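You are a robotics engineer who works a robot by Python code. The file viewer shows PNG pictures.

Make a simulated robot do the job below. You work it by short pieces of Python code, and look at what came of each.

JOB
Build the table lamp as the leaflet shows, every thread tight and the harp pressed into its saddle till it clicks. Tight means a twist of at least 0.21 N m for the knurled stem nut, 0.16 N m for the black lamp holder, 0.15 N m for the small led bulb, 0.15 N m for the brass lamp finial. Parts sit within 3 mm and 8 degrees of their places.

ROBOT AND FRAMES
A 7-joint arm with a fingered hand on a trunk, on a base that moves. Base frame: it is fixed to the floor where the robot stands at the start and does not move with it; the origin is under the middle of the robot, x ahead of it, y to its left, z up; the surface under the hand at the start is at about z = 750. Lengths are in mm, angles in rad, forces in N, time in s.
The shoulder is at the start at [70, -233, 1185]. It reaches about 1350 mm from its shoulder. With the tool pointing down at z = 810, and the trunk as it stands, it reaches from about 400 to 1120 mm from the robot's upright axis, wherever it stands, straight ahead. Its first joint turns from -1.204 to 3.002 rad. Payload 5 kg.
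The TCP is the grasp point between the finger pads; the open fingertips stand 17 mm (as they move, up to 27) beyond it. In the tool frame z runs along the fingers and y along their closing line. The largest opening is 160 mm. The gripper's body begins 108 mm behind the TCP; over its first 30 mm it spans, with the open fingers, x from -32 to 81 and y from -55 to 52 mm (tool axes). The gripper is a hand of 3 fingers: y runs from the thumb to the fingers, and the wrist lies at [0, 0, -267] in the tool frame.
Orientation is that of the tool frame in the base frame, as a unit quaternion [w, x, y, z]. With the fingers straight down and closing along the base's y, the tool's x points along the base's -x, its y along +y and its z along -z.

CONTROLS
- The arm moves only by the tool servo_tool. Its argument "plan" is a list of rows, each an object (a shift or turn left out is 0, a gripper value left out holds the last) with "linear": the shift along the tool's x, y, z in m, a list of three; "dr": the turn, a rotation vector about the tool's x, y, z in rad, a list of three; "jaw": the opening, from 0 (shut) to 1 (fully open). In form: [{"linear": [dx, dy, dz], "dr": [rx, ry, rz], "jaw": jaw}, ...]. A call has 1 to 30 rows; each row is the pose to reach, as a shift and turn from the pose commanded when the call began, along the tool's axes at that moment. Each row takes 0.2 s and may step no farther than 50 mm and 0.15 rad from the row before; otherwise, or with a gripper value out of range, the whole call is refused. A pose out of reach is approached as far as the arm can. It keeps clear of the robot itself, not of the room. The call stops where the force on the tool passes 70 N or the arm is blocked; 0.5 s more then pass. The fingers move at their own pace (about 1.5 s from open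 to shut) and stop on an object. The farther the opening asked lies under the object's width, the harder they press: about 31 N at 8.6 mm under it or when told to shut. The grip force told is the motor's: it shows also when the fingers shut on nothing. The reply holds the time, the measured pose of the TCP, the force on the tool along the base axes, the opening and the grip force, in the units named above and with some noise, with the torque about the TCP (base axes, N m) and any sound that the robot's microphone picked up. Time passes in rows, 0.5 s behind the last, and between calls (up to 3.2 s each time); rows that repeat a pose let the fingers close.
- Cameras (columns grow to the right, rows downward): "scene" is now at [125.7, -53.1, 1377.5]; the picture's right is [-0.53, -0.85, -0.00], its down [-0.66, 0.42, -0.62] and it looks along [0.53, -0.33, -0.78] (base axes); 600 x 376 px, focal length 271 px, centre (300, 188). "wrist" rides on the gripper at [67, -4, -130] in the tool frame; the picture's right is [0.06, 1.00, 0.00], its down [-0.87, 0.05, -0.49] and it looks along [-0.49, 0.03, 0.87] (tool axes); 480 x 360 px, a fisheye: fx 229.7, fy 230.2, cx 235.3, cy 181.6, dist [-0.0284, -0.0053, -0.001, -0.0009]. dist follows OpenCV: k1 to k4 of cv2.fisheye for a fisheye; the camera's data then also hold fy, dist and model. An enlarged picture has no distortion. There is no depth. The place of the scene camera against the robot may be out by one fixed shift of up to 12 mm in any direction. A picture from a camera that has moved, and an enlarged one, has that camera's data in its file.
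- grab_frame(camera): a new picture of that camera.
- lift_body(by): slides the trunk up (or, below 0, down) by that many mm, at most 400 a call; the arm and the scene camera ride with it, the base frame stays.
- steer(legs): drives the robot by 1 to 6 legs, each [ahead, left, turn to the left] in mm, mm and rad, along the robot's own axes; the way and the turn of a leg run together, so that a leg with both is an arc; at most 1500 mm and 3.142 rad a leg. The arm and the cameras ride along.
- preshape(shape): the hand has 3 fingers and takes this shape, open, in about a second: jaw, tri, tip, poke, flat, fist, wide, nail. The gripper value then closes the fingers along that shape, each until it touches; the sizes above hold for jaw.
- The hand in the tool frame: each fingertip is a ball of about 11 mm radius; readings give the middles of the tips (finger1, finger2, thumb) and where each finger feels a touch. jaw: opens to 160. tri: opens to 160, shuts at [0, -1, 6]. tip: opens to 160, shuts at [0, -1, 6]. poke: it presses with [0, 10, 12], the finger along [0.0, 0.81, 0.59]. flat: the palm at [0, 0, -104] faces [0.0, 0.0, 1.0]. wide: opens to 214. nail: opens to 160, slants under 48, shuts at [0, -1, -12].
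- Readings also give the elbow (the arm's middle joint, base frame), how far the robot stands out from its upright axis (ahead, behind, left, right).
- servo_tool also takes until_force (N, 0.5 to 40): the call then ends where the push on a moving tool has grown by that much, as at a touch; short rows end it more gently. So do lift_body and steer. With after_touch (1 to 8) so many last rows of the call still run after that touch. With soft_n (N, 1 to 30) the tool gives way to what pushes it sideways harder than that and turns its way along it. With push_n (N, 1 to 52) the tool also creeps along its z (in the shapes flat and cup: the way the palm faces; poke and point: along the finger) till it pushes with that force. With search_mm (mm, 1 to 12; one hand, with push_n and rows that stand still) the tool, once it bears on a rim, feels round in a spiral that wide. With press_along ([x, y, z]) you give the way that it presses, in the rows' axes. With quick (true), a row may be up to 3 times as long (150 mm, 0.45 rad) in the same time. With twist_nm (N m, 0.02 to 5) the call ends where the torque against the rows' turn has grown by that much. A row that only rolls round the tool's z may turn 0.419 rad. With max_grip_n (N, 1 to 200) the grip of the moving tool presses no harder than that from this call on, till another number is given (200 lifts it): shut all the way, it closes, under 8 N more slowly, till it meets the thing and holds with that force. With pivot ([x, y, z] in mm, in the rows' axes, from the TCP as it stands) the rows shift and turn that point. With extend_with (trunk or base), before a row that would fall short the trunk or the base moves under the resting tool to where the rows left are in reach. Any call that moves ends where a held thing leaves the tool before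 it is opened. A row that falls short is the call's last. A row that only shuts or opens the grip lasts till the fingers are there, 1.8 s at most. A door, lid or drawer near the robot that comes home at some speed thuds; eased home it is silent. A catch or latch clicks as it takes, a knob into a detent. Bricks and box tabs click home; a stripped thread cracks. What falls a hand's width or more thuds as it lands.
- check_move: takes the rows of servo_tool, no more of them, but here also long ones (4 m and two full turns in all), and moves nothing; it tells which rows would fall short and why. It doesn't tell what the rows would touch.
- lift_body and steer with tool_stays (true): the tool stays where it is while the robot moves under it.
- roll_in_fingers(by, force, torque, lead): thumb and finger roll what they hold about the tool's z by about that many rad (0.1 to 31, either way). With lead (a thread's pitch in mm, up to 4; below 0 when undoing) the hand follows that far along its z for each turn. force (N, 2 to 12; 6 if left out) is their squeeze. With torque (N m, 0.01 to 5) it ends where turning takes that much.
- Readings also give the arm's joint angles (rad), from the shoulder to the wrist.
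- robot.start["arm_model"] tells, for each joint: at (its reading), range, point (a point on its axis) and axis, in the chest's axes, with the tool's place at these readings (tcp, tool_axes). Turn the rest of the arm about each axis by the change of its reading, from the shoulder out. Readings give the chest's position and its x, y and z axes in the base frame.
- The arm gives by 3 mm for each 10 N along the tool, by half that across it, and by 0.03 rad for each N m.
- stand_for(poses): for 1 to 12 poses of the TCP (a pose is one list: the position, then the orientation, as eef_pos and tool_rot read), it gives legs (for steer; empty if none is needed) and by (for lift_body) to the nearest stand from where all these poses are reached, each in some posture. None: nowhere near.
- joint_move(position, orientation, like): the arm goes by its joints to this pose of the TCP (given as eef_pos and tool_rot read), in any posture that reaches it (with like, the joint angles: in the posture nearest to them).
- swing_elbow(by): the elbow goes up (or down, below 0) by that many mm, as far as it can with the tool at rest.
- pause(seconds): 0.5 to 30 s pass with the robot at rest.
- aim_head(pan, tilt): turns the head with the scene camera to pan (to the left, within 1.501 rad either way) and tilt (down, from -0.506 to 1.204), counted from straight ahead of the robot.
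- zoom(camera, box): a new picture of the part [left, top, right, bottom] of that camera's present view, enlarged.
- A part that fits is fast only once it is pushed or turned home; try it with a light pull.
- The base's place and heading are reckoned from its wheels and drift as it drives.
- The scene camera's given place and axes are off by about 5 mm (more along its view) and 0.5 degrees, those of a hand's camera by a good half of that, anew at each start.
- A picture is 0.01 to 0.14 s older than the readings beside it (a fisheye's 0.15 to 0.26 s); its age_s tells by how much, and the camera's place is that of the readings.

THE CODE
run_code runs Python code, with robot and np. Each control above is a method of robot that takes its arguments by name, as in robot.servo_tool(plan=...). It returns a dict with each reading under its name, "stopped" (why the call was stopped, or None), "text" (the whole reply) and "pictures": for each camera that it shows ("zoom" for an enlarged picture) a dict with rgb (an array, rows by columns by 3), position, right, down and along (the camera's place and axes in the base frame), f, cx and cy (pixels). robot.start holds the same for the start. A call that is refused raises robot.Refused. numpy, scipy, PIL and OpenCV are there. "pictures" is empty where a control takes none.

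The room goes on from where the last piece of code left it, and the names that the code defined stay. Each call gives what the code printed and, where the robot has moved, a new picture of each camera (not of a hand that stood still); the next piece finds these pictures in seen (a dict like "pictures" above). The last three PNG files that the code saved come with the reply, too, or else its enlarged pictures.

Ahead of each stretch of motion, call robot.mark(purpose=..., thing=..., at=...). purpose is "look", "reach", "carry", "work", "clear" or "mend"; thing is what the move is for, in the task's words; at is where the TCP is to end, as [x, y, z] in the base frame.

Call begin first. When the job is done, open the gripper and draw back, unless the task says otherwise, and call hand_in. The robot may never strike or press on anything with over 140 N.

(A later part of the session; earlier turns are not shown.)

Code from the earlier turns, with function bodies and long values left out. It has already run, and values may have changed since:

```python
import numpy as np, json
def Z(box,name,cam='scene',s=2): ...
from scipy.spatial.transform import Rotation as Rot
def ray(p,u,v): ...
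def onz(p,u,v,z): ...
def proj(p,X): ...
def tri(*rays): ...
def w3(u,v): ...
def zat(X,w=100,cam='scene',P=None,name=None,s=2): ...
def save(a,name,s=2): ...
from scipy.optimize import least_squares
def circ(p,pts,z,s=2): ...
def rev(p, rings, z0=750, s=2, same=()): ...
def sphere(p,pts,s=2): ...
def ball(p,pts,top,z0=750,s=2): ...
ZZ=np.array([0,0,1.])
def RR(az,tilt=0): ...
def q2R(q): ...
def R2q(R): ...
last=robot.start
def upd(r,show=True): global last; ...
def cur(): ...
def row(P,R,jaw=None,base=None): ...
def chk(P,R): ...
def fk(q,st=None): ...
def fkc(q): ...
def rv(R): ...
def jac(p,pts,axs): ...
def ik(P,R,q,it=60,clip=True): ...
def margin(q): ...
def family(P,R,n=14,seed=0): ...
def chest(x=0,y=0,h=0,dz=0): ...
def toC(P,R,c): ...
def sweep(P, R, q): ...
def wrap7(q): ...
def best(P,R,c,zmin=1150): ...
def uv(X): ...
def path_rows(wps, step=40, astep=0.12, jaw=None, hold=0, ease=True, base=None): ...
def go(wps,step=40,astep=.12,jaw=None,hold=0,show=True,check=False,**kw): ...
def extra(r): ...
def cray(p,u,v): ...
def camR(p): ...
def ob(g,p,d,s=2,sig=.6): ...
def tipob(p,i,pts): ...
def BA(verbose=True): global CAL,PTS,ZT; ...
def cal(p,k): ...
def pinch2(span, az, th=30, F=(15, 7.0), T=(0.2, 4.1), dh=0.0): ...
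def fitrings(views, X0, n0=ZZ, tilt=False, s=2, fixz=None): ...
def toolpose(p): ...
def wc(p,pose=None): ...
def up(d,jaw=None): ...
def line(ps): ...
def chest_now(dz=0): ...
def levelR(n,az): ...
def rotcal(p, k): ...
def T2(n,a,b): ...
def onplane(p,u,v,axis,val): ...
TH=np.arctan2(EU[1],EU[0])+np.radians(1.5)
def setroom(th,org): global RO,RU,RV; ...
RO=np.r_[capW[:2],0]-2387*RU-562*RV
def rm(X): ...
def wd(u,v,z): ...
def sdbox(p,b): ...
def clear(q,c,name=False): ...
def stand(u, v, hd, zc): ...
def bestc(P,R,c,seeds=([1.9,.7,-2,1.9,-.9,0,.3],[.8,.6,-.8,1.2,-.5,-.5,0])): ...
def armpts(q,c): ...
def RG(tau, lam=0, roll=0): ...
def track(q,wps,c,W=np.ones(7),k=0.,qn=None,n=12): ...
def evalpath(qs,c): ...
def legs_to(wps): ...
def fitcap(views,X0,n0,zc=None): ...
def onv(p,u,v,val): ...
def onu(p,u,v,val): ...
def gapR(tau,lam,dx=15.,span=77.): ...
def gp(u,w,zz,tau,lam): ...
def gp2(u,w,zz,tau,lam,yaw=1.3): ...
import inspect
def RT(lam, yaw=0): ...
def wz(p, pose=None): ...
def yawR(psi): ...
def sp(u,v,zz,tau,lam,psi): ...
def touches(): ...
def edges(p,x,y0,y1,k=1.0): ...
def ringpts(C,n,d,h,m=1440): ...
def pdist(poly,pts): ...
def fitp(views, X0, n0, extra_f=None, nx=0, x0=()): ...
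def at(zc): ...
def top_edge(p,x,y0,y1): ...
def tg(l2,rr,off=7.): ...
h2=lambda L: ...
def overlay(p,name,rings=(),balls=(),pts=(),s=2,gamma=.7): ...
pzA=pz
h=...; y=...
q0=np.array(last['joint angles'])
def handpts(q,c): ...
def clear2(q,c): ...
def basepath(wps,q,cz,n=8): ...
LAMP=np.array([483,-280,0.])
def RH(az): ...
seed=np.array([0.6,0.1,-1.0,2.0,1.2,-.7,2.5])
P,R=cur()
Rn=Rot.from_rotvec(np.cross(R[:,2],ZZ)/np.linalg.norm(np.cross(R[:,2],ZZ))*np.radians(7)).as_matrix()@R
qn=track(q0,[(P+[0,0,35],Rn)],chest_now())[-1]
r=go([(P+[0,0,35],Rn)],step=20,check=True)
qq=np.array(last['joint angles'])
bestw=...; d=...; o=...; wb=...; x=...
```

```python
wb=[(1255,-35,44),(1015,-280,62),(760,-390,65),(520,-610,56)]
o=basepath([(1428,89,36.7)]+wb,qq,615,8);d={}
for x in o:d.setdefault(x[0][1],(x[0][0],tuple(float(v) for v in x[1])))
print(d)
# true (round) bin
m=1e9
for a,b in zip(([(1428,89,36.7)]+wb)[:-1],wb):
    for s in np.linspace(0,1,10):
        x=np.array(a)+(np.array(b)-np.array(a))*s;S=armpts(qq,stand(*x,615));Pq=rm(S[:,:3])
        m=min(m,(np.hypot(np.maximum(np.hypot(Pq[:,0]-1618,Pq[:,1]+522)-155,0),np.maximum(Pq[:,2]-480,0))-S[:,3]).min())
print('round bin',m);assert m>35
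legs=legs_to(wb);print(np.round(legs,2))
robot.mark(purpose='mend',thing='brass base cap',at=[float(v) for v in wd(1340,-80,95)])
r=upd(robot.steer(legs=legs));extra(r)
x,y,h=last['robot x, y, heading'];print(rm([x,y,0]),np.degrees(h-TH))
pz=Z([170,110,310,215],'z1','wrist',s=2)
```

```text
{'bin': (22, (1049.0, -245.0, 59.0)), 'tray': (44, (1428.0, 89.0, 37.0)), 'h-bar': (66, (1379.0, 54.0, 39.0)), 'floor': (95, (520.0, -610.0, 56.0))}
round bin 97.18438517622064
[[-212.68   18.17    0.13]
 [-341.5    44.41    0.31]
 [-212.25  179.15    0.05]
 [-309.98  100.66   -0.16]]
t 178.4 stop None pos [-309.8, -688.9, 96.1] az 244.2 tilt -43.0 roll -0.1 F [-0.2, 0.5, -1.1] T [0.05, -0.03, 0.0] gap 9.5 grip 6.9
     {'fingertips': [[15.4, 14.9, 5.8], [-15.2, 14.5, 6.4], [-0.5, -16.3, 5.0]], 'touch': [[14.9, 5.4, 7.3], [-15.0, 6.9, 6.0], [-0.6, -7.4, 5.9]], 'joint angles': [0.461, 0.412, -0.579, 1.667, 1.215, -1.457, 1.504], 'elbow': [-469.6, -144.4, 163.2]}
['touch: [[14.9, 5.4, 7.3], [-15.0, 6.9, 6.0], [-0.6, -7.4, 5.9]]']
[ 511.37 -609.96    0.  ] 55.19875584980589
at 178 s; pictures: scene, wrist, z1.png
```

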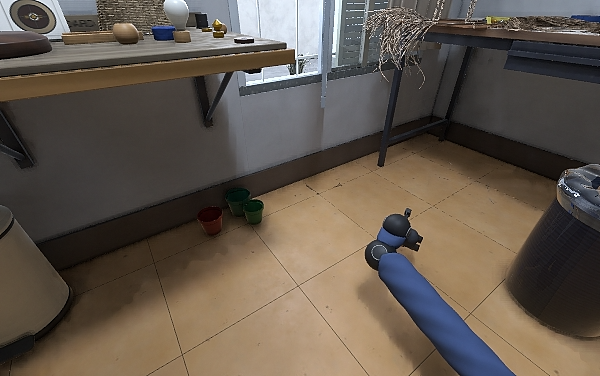

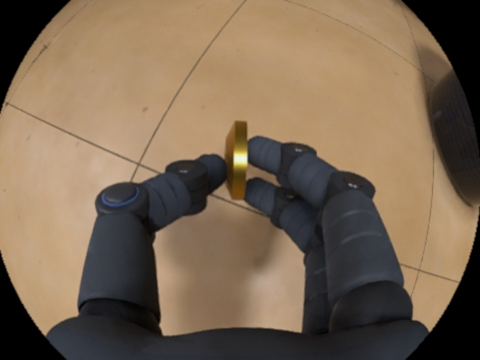

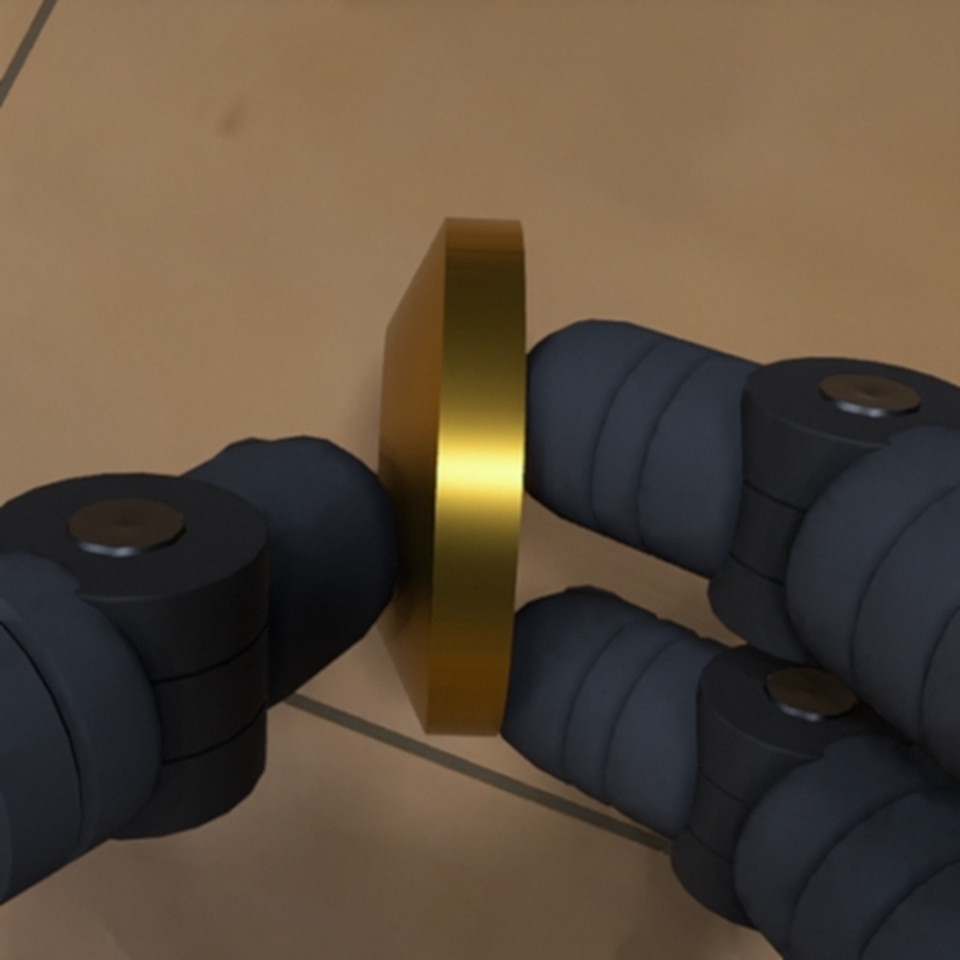

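```python
pzB=pz
robot.mark(purpose='carry',thing='brass base cap',at=[float(v) for v in np.array(last['eef_pos'])+[0,0,740]])
r=upd(robot.lift_body(by=370));extra(r)
pz=Z([170,110,310,215],'z1','wrist',s=2);pzC=pz
for p_ in (pzA,pzB,pzC):
    print([top_edge(p_,x,100,125) for x in (240,250)],[top_edge(p_,x,360,380) for x in (225,238)])
```

```text
t 183.4 stop None pos [-308.8, -689.5, 464.9] az 244.1 tilt -43.0 roll -0.1 F [0.6, 0.8, 0.2] T [0.0, 0.02, -0.02] gap 9.1 grip 6.7
     {'fingertips': [[15.4, 14.9, 5.8], [-15.2, 15.1, 6.1], [-0.5, -16.3, 5.0]], 'touch': [[14.9, 5.0, 7.3], [-15.0, 7.7, 6.3], [0.2, -7.4, 6.8]], 'joint angles': [0.468, 0.422, -0.599, 1.67, 1.23, -1.468, 1.506], 'elbow': [-474.0, -146.4, 531.2]}
['touch: [[14.9, 5.0, 7.3], [-15.0, 7.7, 6.3], [0.2, -7.4, 6.8]]']
[[(110.6, 27.8), (116.4, 14.4)], [(111.0, 27.6), (114.4, 11.7), (117.0, 14.1)]] [[(364.0, 4.8), (367.4, 9.7), (370.0, 35.6)], [(363.4, 4.0), (370.4, 34.0)]]
[[(108.9, 24.5), (114.9, 6.1)], [(109.4, 21.3), (115.8, 7.1)]] [[(367.1, 36.8), (376.4, 30.1)], [(367.7, 35.4)]]
[[(109.1, 32.9), (114.4, 8.2)], [(109.7, 31.1), (114.4, 7.8)]] [[(360.7, 3.0), (367.1, 15.9)], [(367.6, 18.4)]]
at 183 s; pictures: scene, wrist, z1.png
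```

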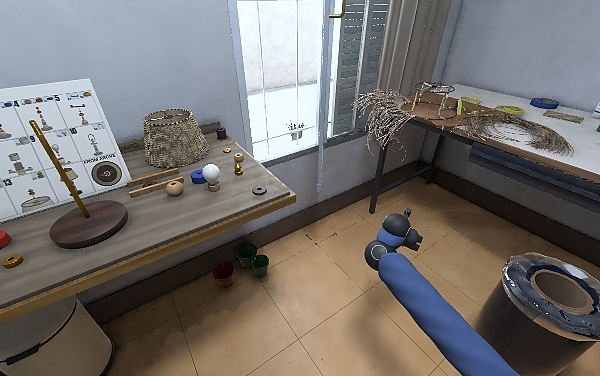

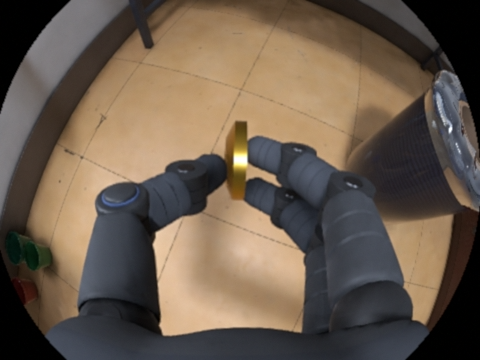

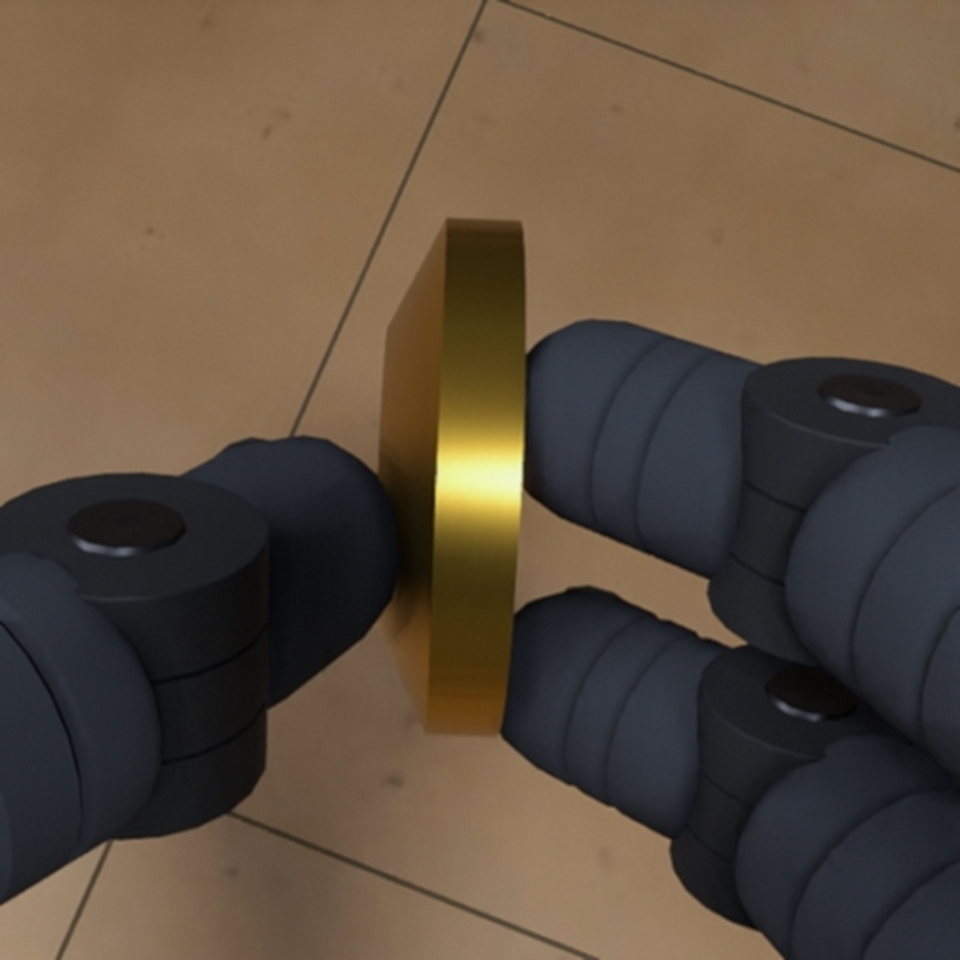

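```python
res=[]
for cz in (1300,1380):
 for (bu,bv,hd) in [(511,-610,55),(511,-610,70),(511,-610,85),(480,-650,75),(450,-640,85)]:
  for az in (105,112,120):
    c0=stand(bu,bv,hd,cz)
    R_=RH(az);T=LAMP-R_[:,2]*24
    Pc,Rc=toC(T+[0,0,940],R_,c0);b=[]
    for q in sweep(Pc,Rc,seed):
        q=wrap7(q)
        if margin(q)<0.05 or clear(q,c0)<10:continue
        qa=track(q,[(T+[0,0,1060],R_)],c0,n=2);qb=track(q,[(T+[0,0,826],R_)],c0,n=2)
        cl=min(clear(x,c0,True) for x in (qa[-1],q,qb[-1]))
        if cl[0]>10:b.append((round(min(margin(x) for x in qa+qb),2),cl,cz,bu,bv,hd,az,q.round(2),rm(c0[1]@fkc(q)[2][3]+c0[0]).round()))
    if b:res.append(max(b,key=lambda r:r[0]))
res.sort(key=lambda r:-r[0])
for r in res[:24]:print(r)
```

```text
(np.float64(0.41), (17, 'ours'), 1380, 450, -640, 85, 112, array([ 0.4 ,  0.59, -1.08,  1.91,  0.5 , -0.34, -2.59]), array([ 986., -410.,  945.]))
(np.float64(0.38), (17, 'ours'), 1380, 480, -650, 75, 112, array([ 0.48,  0.39, -1.16,  1.8 ,  0.4 , -0.32, -2.63]), array([ 962., -440.,  918.]))
(np.float64(0.36), (17, 'ours'), 1300, 480, -650, 75, 112, array([ 0.52,  0.4 , -1.1 ,  1.92,  0.34, -0.46, -2.62]), array([ 970., -424.,  850.]))
(np.float64(0.35), (17, 'ours'), 1300, 450, -640, 85, 112, array([ 0.44,  0.61, -1.03,  2.03,  0.45, -0.47, -2.59]), array([ 997., -395.,  880.]))
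(np.float64(0.33), (17, 'ours'), 1300, 511, -610, 55, 112, array([ 0.56,  0.12, -1.32,  1.83,  0.26, -0.43, -2.66]), array([ 940., -452.,  832.]))
(np.float64(0.33), (17, 'ours'), 1380, 511, -610, 55, 112, array([ 0.52,  0.13, -1.37,  1.72,  0.31, -0.3 , -2.67]), array([ 932., -470.,  900.]))
(np.float64(0.31), (17, 'ours'), 1380, 511, -610, 70, 112, array([ 0.47,  0.32, -1.25,  1.83,  0.43, -0.34, -2.69]), array([ 971., -429.,  904.]))
(np.float64(0.3), (17, 'ours'), 1300, 511, -610, 70, 112, array([ 0.51,  0.31, -1.2 ,  1.94,  0.39, -0.48, -2.7 ]), array([ 976., -411.,  835.]))
(np.float64(0.28), (17, 'ours'), 1300, 511, -610, 85, 112, array([ 0.43,  0.52, -1.1 ,  2.05,  0.55, -0.52, -2.72]), array([1014., -358.,  853.]))
(np.float64(0.28), (17, 'ours'), 1380, 511, -610, 85, 112, array([ 0.39,  0.51, -1.14,  1.93,  0.59, -0.38, -2.7 ]), array([1008., -376.,  922.]))
(np.float64(0.25), (26, 'ours'), 1380, 450, -640, 85, 105, array([ 0.38,  0.52, -1.09,  1.91,  0.65, -0.41, -2.72]), array([ 952., -412.,  923.]))
(np.float64(0.24), (26, 'ours'), 1300, 450, -640, 85, 105, array([ 0.42,  0.53, -1.05,  2.03,  0.62, -0.54, -2.75]), array([ 959., -394.,  854.]))
(np.float64(0.23), (26, 'ours'), 1380, 480, -650, 75, 105, array([ 0.45,  0.33, -1.18,  1.8 ,  0.56, -0.39, -2.74]), array([ 929., -442.,  901.]))
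(np.float64(0.22), (26, 'ours'), 1300, 480, -650, 75, 105, array([ 0.49,  0.33, -1.13,  1.92,  0.53, -0.53, -2.77]), array([ 934., -423.,  832.]))
(np.float64(0.21), (26, 'ours'), 1300, 511, -610, 55, 105, array([ 0.52,  0.07, -1.35,  1.83,  0.44, -0.5 , -2.79]), array([ 906., -452.,  819.]))
(np.float64(0.21), (26, 'ours'), 1380, 511, -610, 55, 105, array([ 0.48,  0.08, -1.39,  1.71,  0.47, -0.36, -2.77]), array([ 900., -473.,  887.]))
(np.float64(0.17), (26, 'ours'), 1300, 511, -610, 70, 105, array([ 0.55,  0.27, -1.32,  1.93,  0.64, -0.56, -2.8 ]), array([ 960., -386.,  839.]))
(np.float64(0.14), (26, 'ours'), 1380, 511, -610, 70, 105, array([ 0.44,  0.26, -1.27,  1.82,  0.59, -0.4 , -2.81]), array([ 934., -432.,  887.]))
(np.float64(0.11), (26, 'ours'), 1300, 511, -610, 85, 105, array([ 0.63,  0.51, -1.41,  2.03,  0.95, -0.63, -2.8 ]), array([1010., -280.,  896.]))
(np.float64(0.11), (26, 'ours'), 1380, 511, -610, 85, 105, array([ 0.43,  0.46, -1.25,  1.92,  0.82, -0.45, -2.8 ]), array([ 983., -353.,  918.]))
at 183 s; pictures: none, as the robot has not moved
```

```python
r=upd(robot.lift_body(by=385));
r=upd(robot.aim_head(pan=0.55,tilt=0.68));extra(r)
print(last['chest position'],last['robot x, y, heading'])
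S6=robot.grab_frame(camera='scene')['pictures']['scene'];save(S6['rgb'],'s6',2)
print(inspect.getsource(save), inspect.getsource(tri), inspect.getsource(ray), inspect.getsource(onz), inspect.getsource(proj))
print(PTS)
```

```text
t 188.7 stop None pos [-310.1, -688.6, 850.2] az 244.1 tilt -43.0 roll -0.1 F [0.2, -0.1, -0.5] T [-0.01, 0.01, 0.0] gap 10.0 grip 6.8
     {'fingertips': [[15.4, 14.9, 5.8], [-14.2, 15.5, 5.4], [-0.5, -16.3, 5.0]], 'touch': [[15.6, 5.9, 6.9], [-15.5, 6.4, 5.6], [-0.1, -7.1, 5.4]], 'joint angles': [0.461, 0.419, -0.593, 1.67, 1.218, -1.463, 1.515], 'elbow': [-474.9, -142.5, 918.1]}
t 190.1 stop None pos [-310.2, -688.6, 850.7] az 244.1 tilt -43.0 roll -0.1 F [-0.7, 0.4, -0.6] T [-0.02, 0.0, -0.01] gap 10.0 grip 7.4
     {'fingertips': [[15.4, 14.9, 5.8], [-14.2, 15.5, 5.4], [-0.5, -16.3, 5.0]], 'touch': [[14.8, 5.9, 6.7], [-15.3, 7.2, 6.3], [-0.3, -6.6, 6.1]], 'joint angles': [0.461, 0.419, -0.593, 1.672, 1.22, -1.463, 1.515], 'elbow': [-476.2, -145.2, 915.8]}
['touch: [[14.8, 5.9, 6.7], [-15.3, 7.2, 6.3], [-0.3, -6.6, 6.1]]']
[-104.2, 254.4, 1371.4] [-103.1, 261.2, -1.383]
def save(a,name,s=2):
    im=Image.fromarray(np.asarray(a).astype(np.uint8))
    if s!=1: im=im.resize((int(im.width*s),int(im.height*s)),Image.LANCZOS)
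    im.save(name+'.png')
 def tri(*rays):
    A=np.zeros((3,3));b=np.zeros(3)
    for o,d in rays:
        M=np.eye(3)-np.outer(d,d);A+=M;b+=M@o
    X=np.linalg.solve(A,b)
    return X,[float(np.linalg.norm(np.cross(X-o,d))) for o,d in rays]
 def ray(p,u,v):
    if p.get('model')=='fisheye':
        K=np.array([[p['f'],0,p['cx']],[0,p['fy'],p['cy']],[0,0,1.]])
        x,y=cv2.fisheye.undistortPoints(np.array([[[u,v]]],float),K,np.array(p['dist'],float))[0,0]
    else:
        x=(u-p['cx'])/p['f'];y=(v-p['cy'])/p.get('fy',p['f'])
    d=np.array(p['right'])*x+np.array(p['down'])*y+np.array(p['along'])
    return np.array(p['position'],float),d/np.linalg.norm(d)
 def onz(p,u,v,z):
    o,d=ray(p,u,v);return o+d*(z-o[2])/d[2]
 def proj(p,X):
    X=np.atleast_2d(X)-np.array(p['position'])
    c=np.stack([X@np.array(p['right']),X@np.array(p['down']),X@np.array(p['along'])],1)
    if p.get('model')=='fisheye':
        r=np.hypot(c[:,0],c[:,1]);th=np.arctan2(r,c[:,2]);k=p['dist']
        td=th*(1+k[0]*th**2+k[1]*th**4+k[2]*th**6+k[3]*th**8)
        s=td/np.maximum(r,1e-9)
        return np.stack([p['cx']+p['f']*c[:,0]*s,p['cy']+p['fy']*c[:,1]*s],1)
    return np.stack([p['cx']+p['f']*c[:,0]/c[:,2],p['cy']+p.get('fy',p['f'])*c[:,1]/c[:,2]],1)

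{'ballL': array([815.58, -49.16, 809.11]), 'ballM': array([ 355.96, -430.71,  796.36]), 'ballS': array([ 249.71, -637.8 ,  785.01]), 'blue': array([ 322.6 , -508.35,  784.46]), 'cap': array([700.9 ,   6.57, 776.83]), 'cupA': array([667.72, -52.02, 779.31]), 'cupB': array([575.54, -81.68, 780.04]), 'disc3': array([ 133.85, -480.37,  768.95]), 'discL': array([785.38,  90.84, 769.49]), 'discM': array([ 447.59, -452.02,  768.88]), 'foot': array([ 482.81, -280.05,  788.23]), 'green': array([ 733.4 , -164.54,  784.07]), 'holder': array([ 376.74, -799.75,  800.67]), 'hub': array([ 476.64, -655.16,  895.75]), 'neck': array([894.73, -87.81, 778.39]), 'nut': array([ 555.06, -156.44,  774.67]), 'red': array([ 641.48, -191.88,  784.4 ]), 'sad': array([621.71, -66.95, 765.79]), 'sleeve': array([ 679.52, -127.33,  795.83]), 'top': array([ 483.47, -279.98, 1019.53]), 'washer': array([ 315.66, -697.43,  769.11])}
at 190 s; pictures: scene, wrist, s6.png
```

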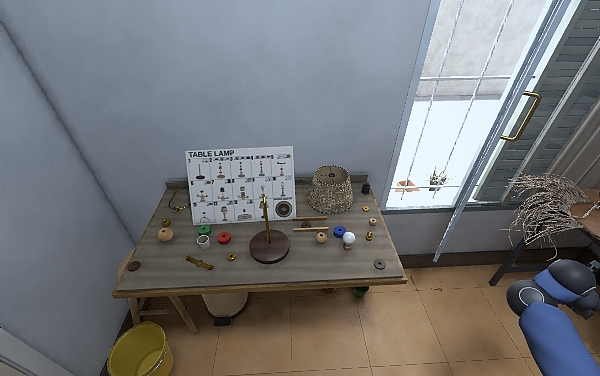

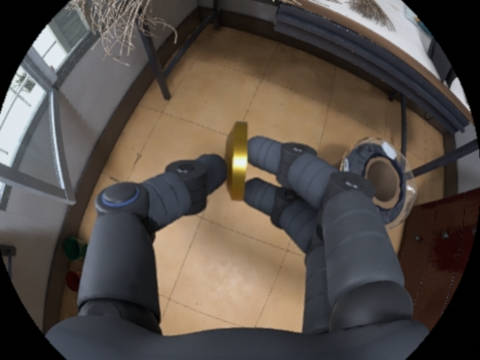

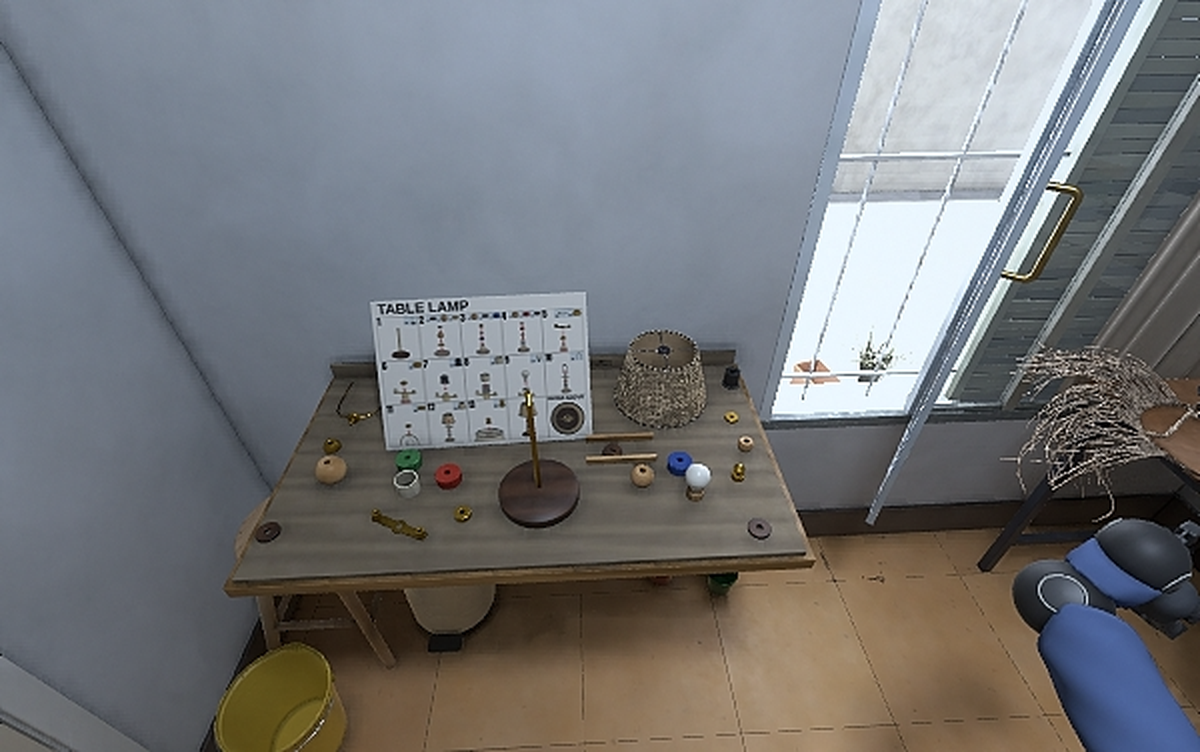

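```python
za=Z([120,200,240,280],'za',s=2);zb=Z([215,185,335,270],'zb',s=2);zc=Z([290,165,410,275],'zc',s=2)
for p_ in (za,zb,zc):
    pc=rotcal(p_,'s');print(p_['rgb'].shape,{k:(np.array(proj(pc,v)[0])*2).round().tolist() for k,v in PTS.items() if 0<proj(pc,v)[0][0]<p_['rgb'].shape[1] and 0<proj(pc,v)[0][1]<p_['rgb'].shape[0]})
```

```text
(376, 600, 3) {'ballL': [481.0, 286.0], 'cap': [515.0, 582.0], 'cupA': [701.0, 531.0], 'cupB': [905.0, 619.0], 'discL': [198.0, 607.0], 'green': [858.0, 272.0], 'neck': [500.0, 193.0], 'nut': [1106.0, 534.0], 'red': [1043.0, 347.0], 'sad': [810.0, 596.0], 'sleeve': [846.0, 372.0]}
(376, 600, 3) {'ballM': [1044.0, 467.0], 'cupB': [47.0, 715.0], 'discM': [911.0, 375.0], 'foot': [578.0, 529.0], 'green': [2.0, 388.0], 'nut': [236.0, 635.0], 'red': [177.0, 460.0], 'top': [532.0, 111.0]}
(376, 600, 3) {'ballM': [430.0, 497.0], 'ballS': [792.0, 401.0], 'blue': [561.0, 463.0], 'disc3': [832.0, 703.0], 'discM': [327.0, 426.0], 'foot': [71.0, 546.0], 'holder': [750.0, 158.0], 'hub': [510.0, 80.0], 'top': [35.0, 222.0], 'washer': [742.0, 315.0]}
at 190 s; pictures: za.png, zb.png, zc.png
```

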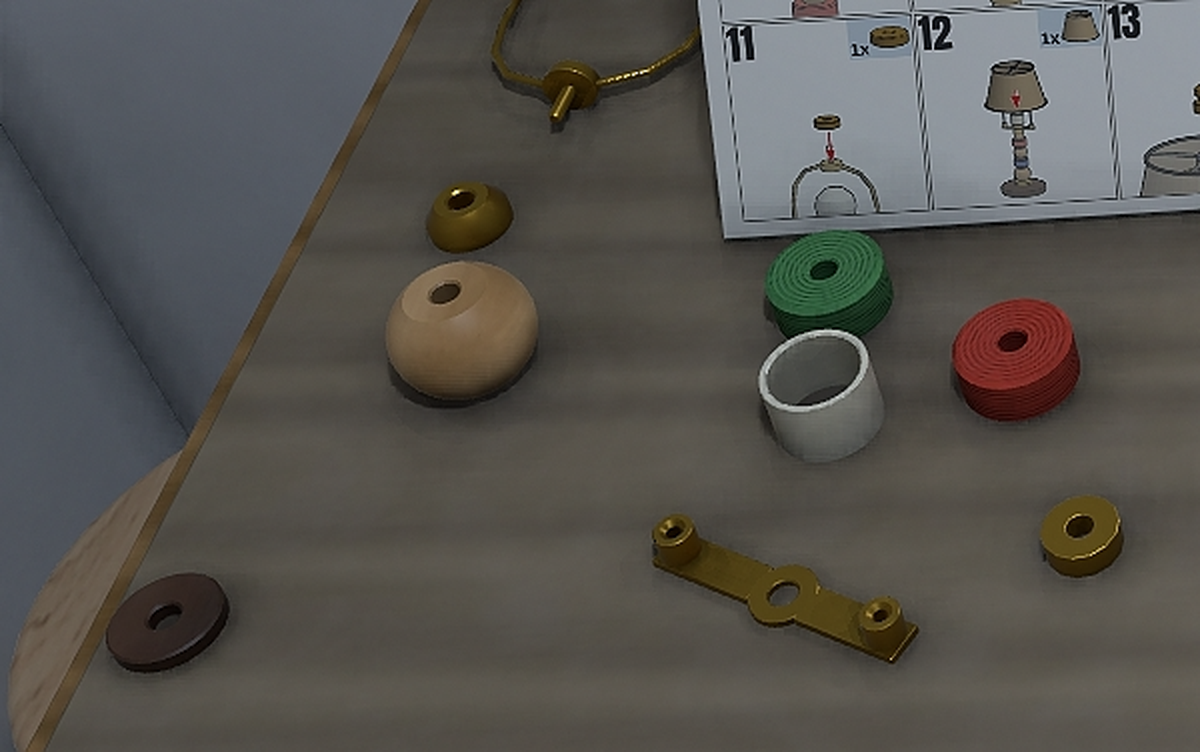

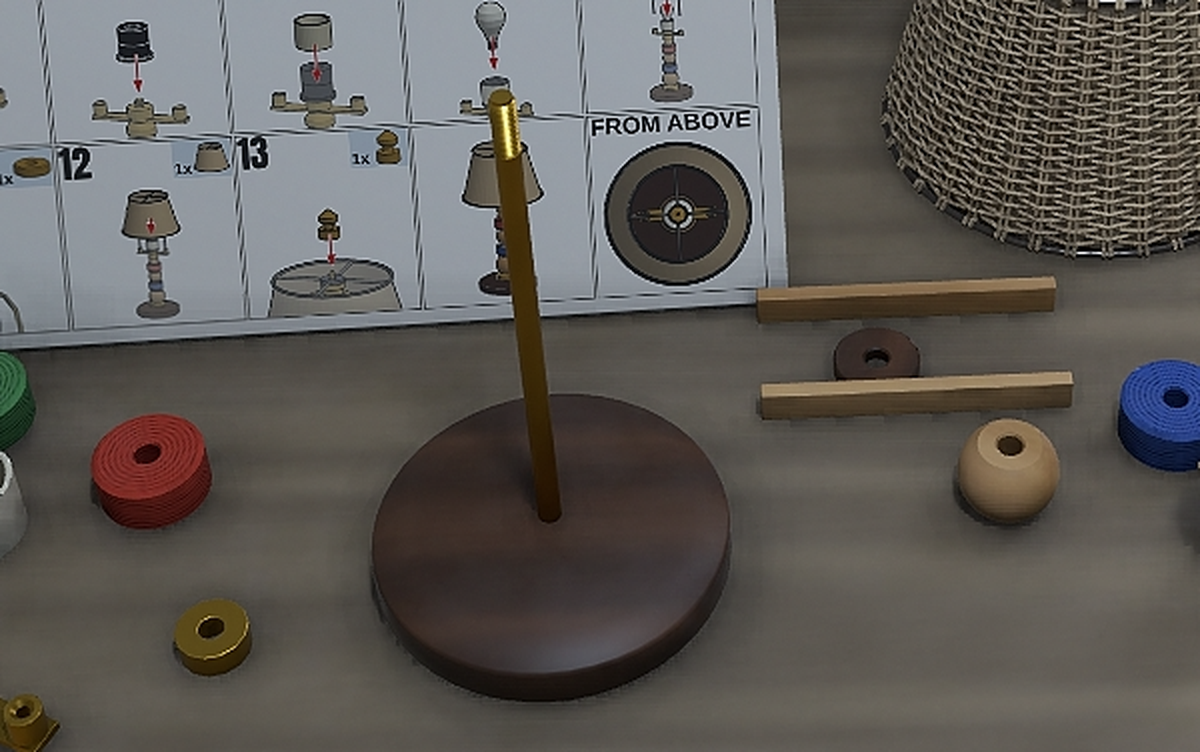

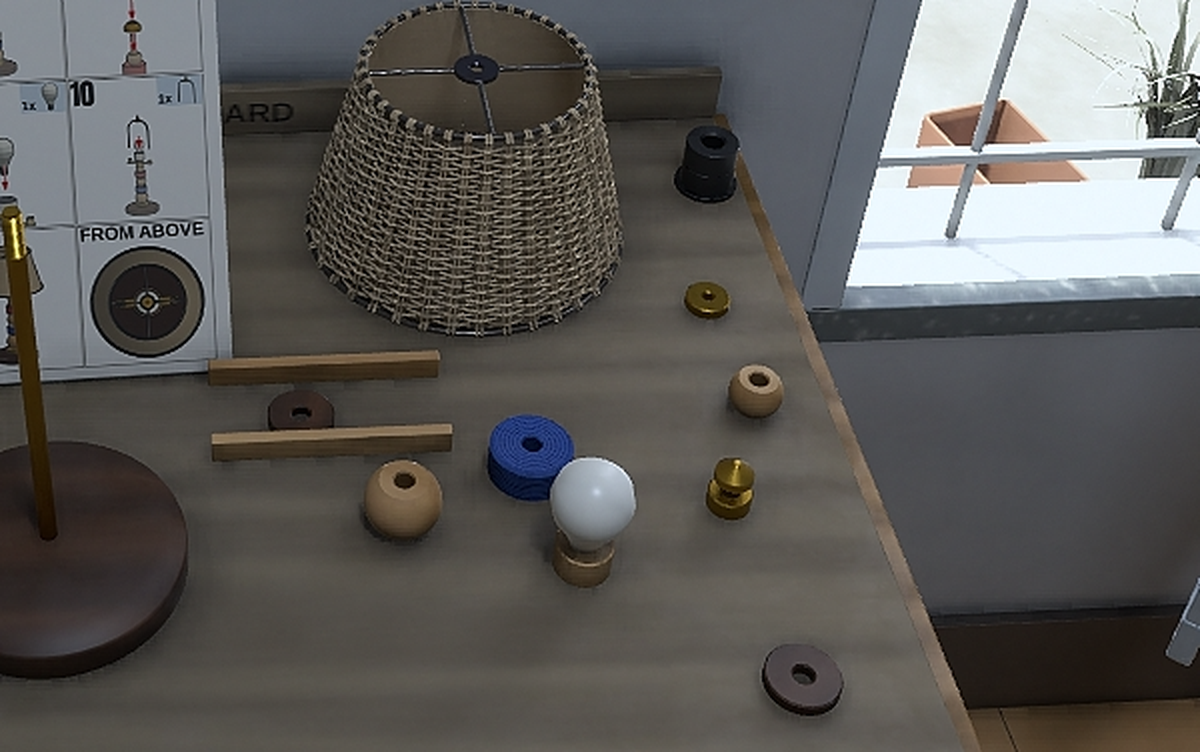

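```python
PTS0={k:v.copy() for k,v in PTS.items()}
obs=[(za,{'ballL':(444.5,292),'cupA':(673.5,528),'cupB':(880,612),'discL':(164.5,615),'green':(823,269),'neck':(461,198),'nut':(1079,525),'red':(1012.5,341),'sad':(784,593),'sleeve':(813.5,370)}),
     (zb,{'ballM':(1010,444),'discM':(876.5,355),'foot':(549.5,515),'nut':(210,626.5),'red':(147,453),'top':(500.5,97)}),
     (zc,{'ballM':(404,480.5),'ballS':(759,378),'blue':(532.5,443.5),'disc3':(803.5,673),'discM':(301,411),'holder':(712,141),'hub':(476,67),'washer':(708,295)})]
def register(obs,k='s',show=True):
    data=[((rotcal(p,'s') if k=='s' else p),n_,np.array(uv_)/2-.25) for p,d in obs for n_,uv_ in d.items()]
    O=PTS0['foot']*[1,1,0]
    def T(x,X):return Rot.from_euler('z',x[3]/1000).apply(X-O)+O+x[:3]
    def f(x):return np.concatenate([proj(p,T(x,PTS0[n_]))[0]-uv_ for p,n_,uv_ in data]+[[x[2]*.3]])
    r=least_squares(f,np.zeros(4))
    if show:print('shift',r.x.round(2),'rms px',np.sqrt((r.fun**2).mean()).round(2),{n_:e.round(1).tolist() for (p,n_,_),e in zip(data,r.fun[:-1].reshape(-1,2)) if np.abs(e).max()>1.2})
    return r.x,(lambda X,x=r.x:T(x,np.array(X,float)))
xs,TT=register(obs)
PTS={k:TT(v) for k,v in PTS0.items()}
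print(PTS['top'],PTS['foot'])
# carry the room frame along
RO_old,RU_old,RV_old,TH_old=RO.copy(),RU.copy(),RV.copy(),TH
RO=TT(RO_old)*[1,1,0];RU=Rot.from_euler('z',xs[3]/1000).apply(RU_old);RV=Rot.from_euler('z',xs[3]/1000).apply(RV_old);TH=TH_old+xs[3]/1000
print(rm(PTS['top']),rm([*last['robot x, y, heading'][:2],0]))
c=chest_now();q0=np.array(last['joint angles'])
LAMP=PTS['top']*[1,1,0]
R_=RH(114);T=LAMP-R_[:,2]*24
Ppre=T+[0,0,1065]-R_[:,2]*60
b=[]
for q in sweep(*toC(Ppre,R_,c),seed):
    q=wrap7(q)
    if margin(q)<0.05 or clear(q,c)<10:continue
    qa=track(q,[(T+[0,0,1050],R_),(T+[0,0,826],R_)],c,n=4)
    b.append((round(min(margin(x) for x in qa),2),min(clear(x,c,True) for x in qa),q.round(2),rm(c[1]@fkc(q)[2][3]+c[0]).round()))
for x in b:print(x)
qg=max(b,key=lambda r:r[0])[2]
for s in np.linspace(0,1,9):
    q=q0+(qg-q0)*s;p,R1,_,_=fkc(q);print(rm(c[1]@p+c[0]).round(),clear2(q,c))
```

```text
shift [15.25  2.4  -0.35 25.59] rms px 0.38 {}
[ 498.71 -277.57 1019.18] [ 498.06 -277.65  787.88]
[ 488.49  190.65 1019.18] [ 506.12 -616.9     0.  ]
Traceback (most recent call last):
  File "code120", line 31, in <module>
    qg=max(b,key=lambda r:r[0])[2]
       ~~~^^^^^^^^^^^^^^^^^^^^^
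ValueError: max() iterable argument is empty
at 190 s; pictures: none, as the robot has not moved
```

```python
sw=sweep(*toC(Ppre,R_,c),seed);print(len(sw))
for q in sw[::3]:
    q=wrap7(q);print(q.round(2),round(margin(q),2),clear(q,c,True))
sw=sweep(*toC(T+[0,0,940],R_,c),np.array([0.52,0.13,-1.37,1.72,0.31,-0.3,-2.67]));print(len(sw))
for q in sw[::2]:
    q=wrap7(q);qa=track(q,[(T+[0,0,1050],R_),(Ppre,R_)],c,n=4);qb=track(q,[(T+[0,0,826],R_)],c,n=4)
    print(q.round(2),round(margin(q),2),clear(q,c,True),round(min(margin(x) for x in qa+qb),2),qa[-1].round(2),rm(c[1]@fkc(q)[2][3]+c[0]).round())
```

```text
0
0
at 190 s; pictures: none, as the robot has not moved
```

```python
print(R_,T,Ppre,c,np.linalg.det(R_))
print(toC(Ppre,R_,c))
print(fkc(q0)[0],toC(*cur(),c)[0])
print(ik(*toC(T+[0,0,940],R_,c),np.array([0.52,0.13,-1.37,1.72,0.31,-0.3,-2.67]),80,clip=False))
```

```text
[[-0.33 -0.    0.95]
 [-0.95 -0.   -0.33]
 [ 0.   -1.    0.  ]] [ 476.03 -269.72    0.  ] [ 419.33 -250.1  1065.  ] (array([-104.2,  254.4, 1371.4]), array([[ 0.19,  0.98, -0.  ],
       [-0.98,  0.19, -0.  ],
       [-0.  ,  0.  ,  1.  ]])) 0.9999999999999999
(array([ 594.96,  418.52, -305.55]), array([[ 0.87,  0.  ,  0.5 ],
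       [-0.5 , -0.  ,  0.87],
       [ 0.01, -1.  , -0.  ]]))
[ 889.79 -377.05 -511.29] [ 889.65 -381.02 -515.79]
(array([ 0.55,  0.12, -1.37,  1.71,  0.25, -0.28, -2.63]), False)
at 190 s; pictures: none, as the robot has not moved
```

```python
Pc,Rc=toC(T+[0,0,940],R_,c)
q,ok=ik(Pc,Rc,np.array([0.52,0.13,-1.37,1.72,0.31,-0.3,-2.67]),80,clip=False)
p,r_,_,_=fkc(q); print(Pc-p,rv(Rc@r_.T)); print(c[1].T@c[1]-np.eye(3))
np.set_printoptions(precision=2,suppress=True)
print((c[1].T@c[1]-np.eye(3))*1e4)
```

```text
[0.   0.02 0.  ] [-0.01  0.    0.  ]
[[-0.  0. -0.]
 [ 0. -0. -0.]
 [-0. -0.  0.]]
[[-0.73  0.84 -0.07]
 [ 0.84 -1.14 -0.13]
 [-0.07 -0.13  0.29]]
at 190 s; pictures: none, as the robot has not moved
```

```python
def chest_now(dz=0): return np.array(last['chest position'])+[0,0,dz],Rot.from_matrix(np.array(last['chest axes']).T).as_matrix()
c=chest_now();b=[]
for q in sweep(*toC(Ppre,R_,c),seed):
    q=wrap7(q)
    if margin(q)<0.05 or clear(q,c)<10:continue
    qa=track(q,[(T+[0,0,1050],R_),(T+[0,0,826],R_)],c,n=4)
    b.append((round(min(margin(x) for x in qa),2),min(clear(x,c,True) for x in qa),q.round(2),rm(c[1]@fkc(q)[2][3]+c[0]).round()))
for x in b:print(x)
qg=max(b,key=lambda r:r[0])[2]
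for s in np.linspace(0,1,9):
    q=q0+(qg-q0)*s;p,R1,_,_=fkc(q);print(rm(c[1]@p+c[0]).round(),clear2(q,c))
```

```text
(np.float64(0.36), (14, 'ours'), array([ 0.6 ,  0.2 , -1.31,  2.  ,  0.19, -0.52, -2.6 ]), array([ 985., -478.,  916.]))
[1338. -117.  855.] (211, 'ours')
[1288.  -47.  883.] (169, 'ours')
[1220.   23.  914.] (120, 'ours')
[1133.   86.  945.] (28, 'h-ours')
[1029.  137.  976.] (-41, 'h-ours')
[ 910.  169. 1005.] (-87, 'h-ours')
[ 781.  177. 1030.] (-66, 'h-ours')
[ 649.  159. 1052.] (-50, 'h-ours')
[ 521.  112. 1067.] (-38, 'h-ours')
at 190 s; pictures: none, as the robot has not moved
```

```python
Ppre=T+[0,0,1058]-R_[:,2]*45
robot.mark(purpose='carry',thing='brass base cap',at=[float(v) for v in T+[0,0,830]])
r=upd(robot.joint_move(position=[float(v) for v in Ppre],orientation=[float(v) for v in R2q(R_)],like=[float(v) for v in qg]));extra(r)
P,R=cur();print(R.round(3),P-Ppre)
```

```text
Traceback (most recent call last):
  File "code125", line 3, in <module>
    r=upd(robot.joint_move(position=[float(v) for v in Ppre],orientation=[float(v) for v in R2q(R_)],like=[float(v) for v in qg]));extra(r)
          ~~~~~~~~~~~~~~~~^^^^^^^^^^^^^^^^^^^^^^^^^^^^^^^^^^^^^^^^^^^^^^^^^^^^^^^^^^^^^^^^^^^^^^^^^^^^^^^^^^^^^^^^^^^^^^^^^^^^^^^
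Refused: it found no way there; nothing moved
at 190 s; pictures: scene, wrist
```

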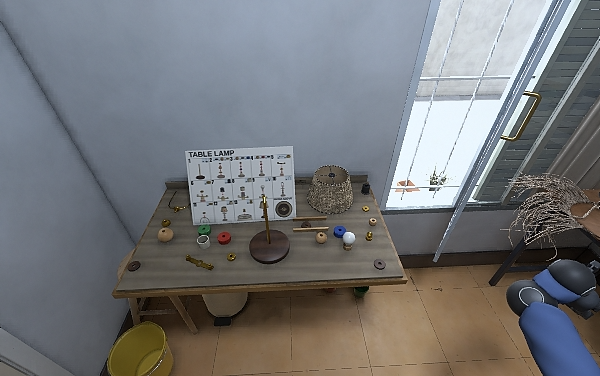

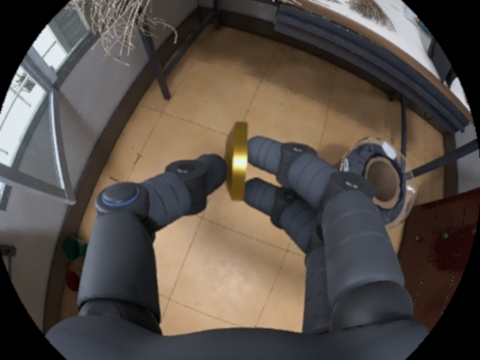

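```python
def fkw(q,c):
    p,R1,_,_=fkc(q);return c[1]@p+c[0],c[1]@R1
def jwps(qa,qb,c,Pend=None,Rend=None,n=12,lift=0):
    P0,R0=cur();pa,Ra=fkw(qa,c);pb,Rb=fkw(qb,c)
    if Pend is None:Pend,Rend=pb,Rb
    ea,eb=P0-pa,Pend-pb;ra,rb=Rot.from_matrix(R0@Ra.T).as_rotvec(),Rot.from_matrix(Rend@Rb.T).as_rotvec();out=[]
    for s in np.linspace(0,1,n+1)[1:]:
        p,R1=fkw(qa+(qb-qa)*s,c);out.append((p+ea*(1-s)+eb*s+ZZ*lift*np.sin(np.pi*s),Rot.from_rotvec(ra*(1-s)+rb*s).as_matrix()@R1))
    return out
W=jwps(q0,qg,c,Ppre,R_,lift=25)
for k in (6,7):
    r1=path_rows(W[:k],45,.135,ease=False);r2=path_rows(W[k:],45,.135,base=W[k-1]);print(k,len(r1),len(r2),np.linalg.norm(r1[-1]['dr']))
print(robot.check_move(plan=path_rows(W[:6],45,.135))['text'])
print(robot.check_move(plan=[row(*w_) for w_ in W])['text'])
```

```text
6 22 22 2.8130318452118965
7 25 18 3.0472169661293655
every row is in reach
fingertips at the last pose, as now bent (base frame): [[117.0, -638.0, 991.0], [99.0, -650.0, 1012.0], [85.0, -642.0, 981.0]]
would fall short: row 7, 8, 9, 10, 11, 12 (row 7: the arm would meet the robot's body; short by 22.0 mm and 1.466 rad; another posture of the arm reaches the last pose; with extend_with the robot looks for a place from which the rows are in reach)
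fingertips at the last pose, as now bent (base frame): [[434.0, -269.0, 1041.0], [444.0, -241.0, 1041.0], [438.0, -255.0, 1072.0]]
at 190 s; pictures: scene, wrist
```

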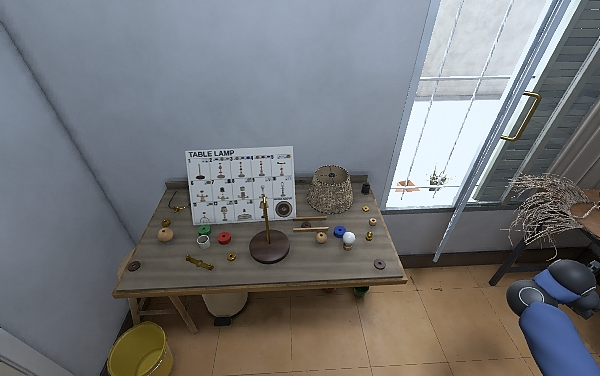

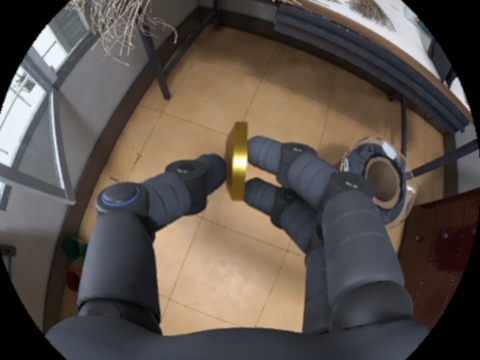

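```python
def unwrap(rows):
    prev=np.zeros(3)
    for rw in rows:
        v=np.array(rw['dr']);a=np.linalg.norm(v)
        if a>1e-6:
            c_=[v*(a+k*2*np.pi)/a for k in(-1,0,1)];v=min(c_,key=lambda x:np.linalg.norm(x-prev))
        rw['dr']=[float(x) for x in v];prev=v
    return rows
rows=unwrap([row(*w_) for w_ in W+[(T+[0,0,1050],R_),(T+[0,0,826],R_)]]);print(np.array([x['dr'] for x in rows]))
print(robot.check_move(plan=rows)['text'])
```

```text
[[ 0.05  0.1  -0.47]
 [ 0.07  0.22 -0.94]
 [ 0.06  0.37 -1.39]
 [ 0.01  0.55 -1.83]
 [-0.09  0.77 -2.24]
 [-0.28  1.02 -2.61]
 [-0.57  1.29 -2.91]
 [-1.01  1.58 -3.11]
 [-1.61  1.86 -3.13]
 [-2.39  2.05 -2.87]
 [-3.26  2.05 -2.25]
 [-3.97  1.76 -1.3 ]
 [-3.97  1.76 -1.3 ]
 [-3.97  1.76 -1.3 ]]
every row is in reach
fingertips at the last pose, as now bent (base frame): [[477.0, -285.0, 809.0], [487.0, -256.0, 809.0], [481.0, -270.0, 840.0]]
at 190 s; pictures: scene, wrist
```

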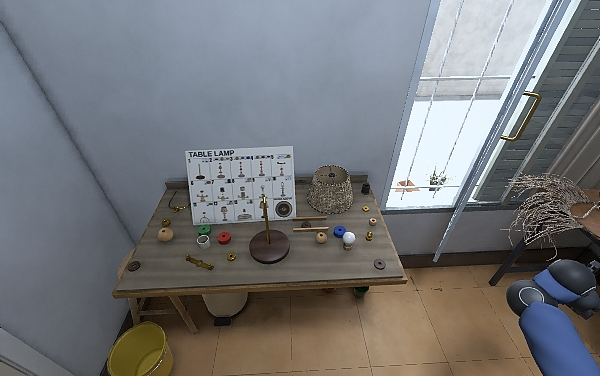

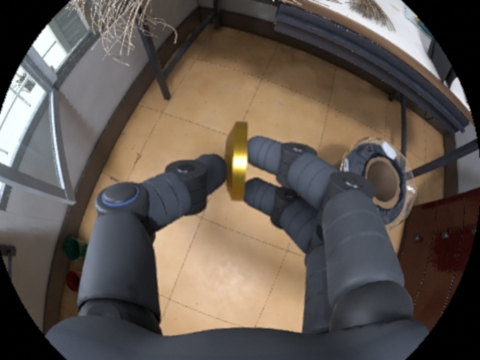

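```python
robot.mark(purpose='carry',thing='brass base cap',at=[float(v) for v in T+[0,0,830]])
r=upd(robot.servo_tool(plan=path_rows(W[:6],45,.135,ease=False)))
assert r['stopped'] is None
r=go(W[6:],45,.135,check=True);extra(r)
P,R=cur();print(R.round(3),P-Ppre)
pz=Z([150,60,330,240],'z1','wrist',s=2)
```

```text
t 195.6 stop None pos [96.4, -636.9, 994.3] az 87.9 tilt 64.7 roll 41.1 F [0.4, -0.6, -1.4] T [0.04, -0.03, 0.05] gap 9.4 grip 6.8
     {'fingertips': [[15.4, 14.9, 5.8], [-15.7, 15.5, 6.0], [-0.5, -16.3, 5.0]], 'touch': [[15.4, 5.4, 6.2], [-15.6, 7.5, 6.0], [-0.3, -7.3, 7.5]], 'joint angles': [1.157, 0.513, -1.705, 1.861, 0.525, -1.25, 0.346], 'elbow': [-466.9, -349.7, 1165.3], "joints allow a turn about the tool's z of": [3.665, -5.411]}
t 200.6 stop None pos [434.3, -256.5, 1057.6] az 206.0 tilt 44.9 roll -89.5 F [-0.4, 0.5, -0.4] T [0.0, 0.0, -0.02] gap 9.2 grip 6.9
     {'fingertips': [[15.4, 14.9, 5.8], [-15.7, 15.5, 6.0], [-0.5, -16.3, 5.0]], 'touch': [[15.1, 7.0, 7.6], [-15.1, 7.6, 6.7], [0.4, -7.2, 7.2]], 'joint angles': [1.401, 0.045, -2.196, 1.929, 0.89, -0.719, -2.066], 'elbow': [-207.7, -391.6, 1251.5], "joints allow a turn about the tool's z of": [5.934, -1.047]}
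['touch: [[15.1, 7.0, 7.6], [-15.1, 7.6, 6.7], [0.4, -7.2, 7.2]]', "joints allow a turn about the tool's z of: [5.934, -1.047]"]
[[-0.33 -0.    0.94]
 [-0.94  0.01 -0.33]
 [-0.01 -1.   -0.01]] [ 0.79 -1.49 -0.4 ]
at 201 s; pictures: scene, wrist, z1.png
```

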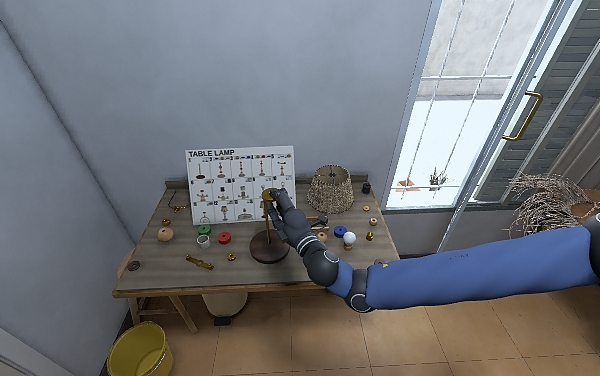

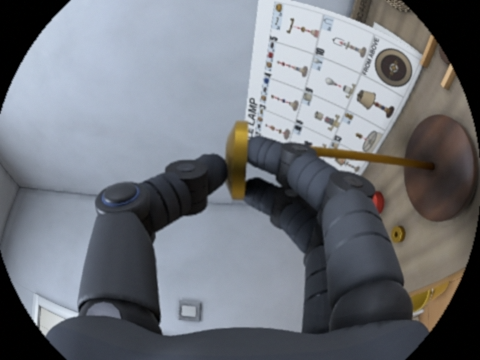

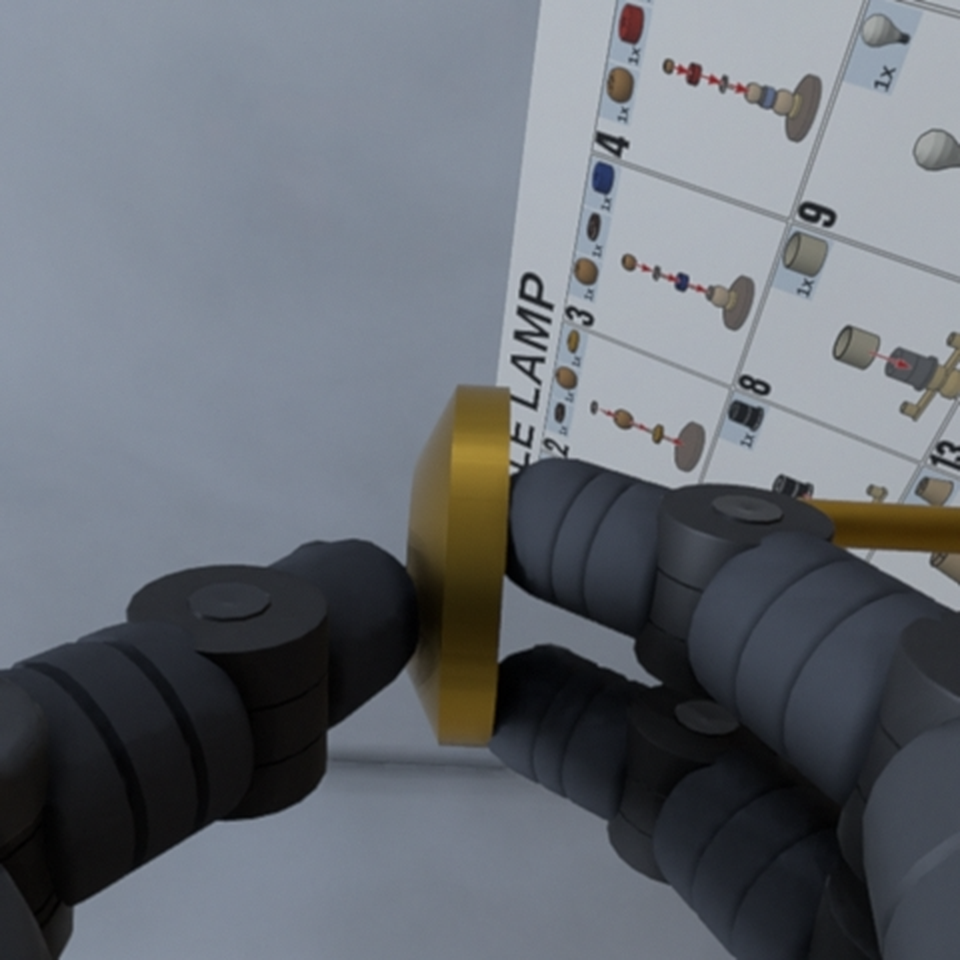

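```python
poseA=cur()
sA=Z([235,172,305,216],'sA',s=2)
wA=Z([300,105,470,215],'wA','wrist',s=2);wA=wc(wA)
wcap=wc(Z([170,110,310,215],'z1','wrist',s=2))
print(np.array(proj(wA,[PTS['top'],PTS['foot']]))*2,np.array(proj(rotcal(sA,'s'),[PTS['top'],PTS['foot']]))*2)
```

```text
[[177.09 788.82]
 [601.28 810.33]] [[ 497.63  401.85]
 [ 592.62 1211.01]]
at 201 s; pictures: sA.png, wA.png, z1.png
```

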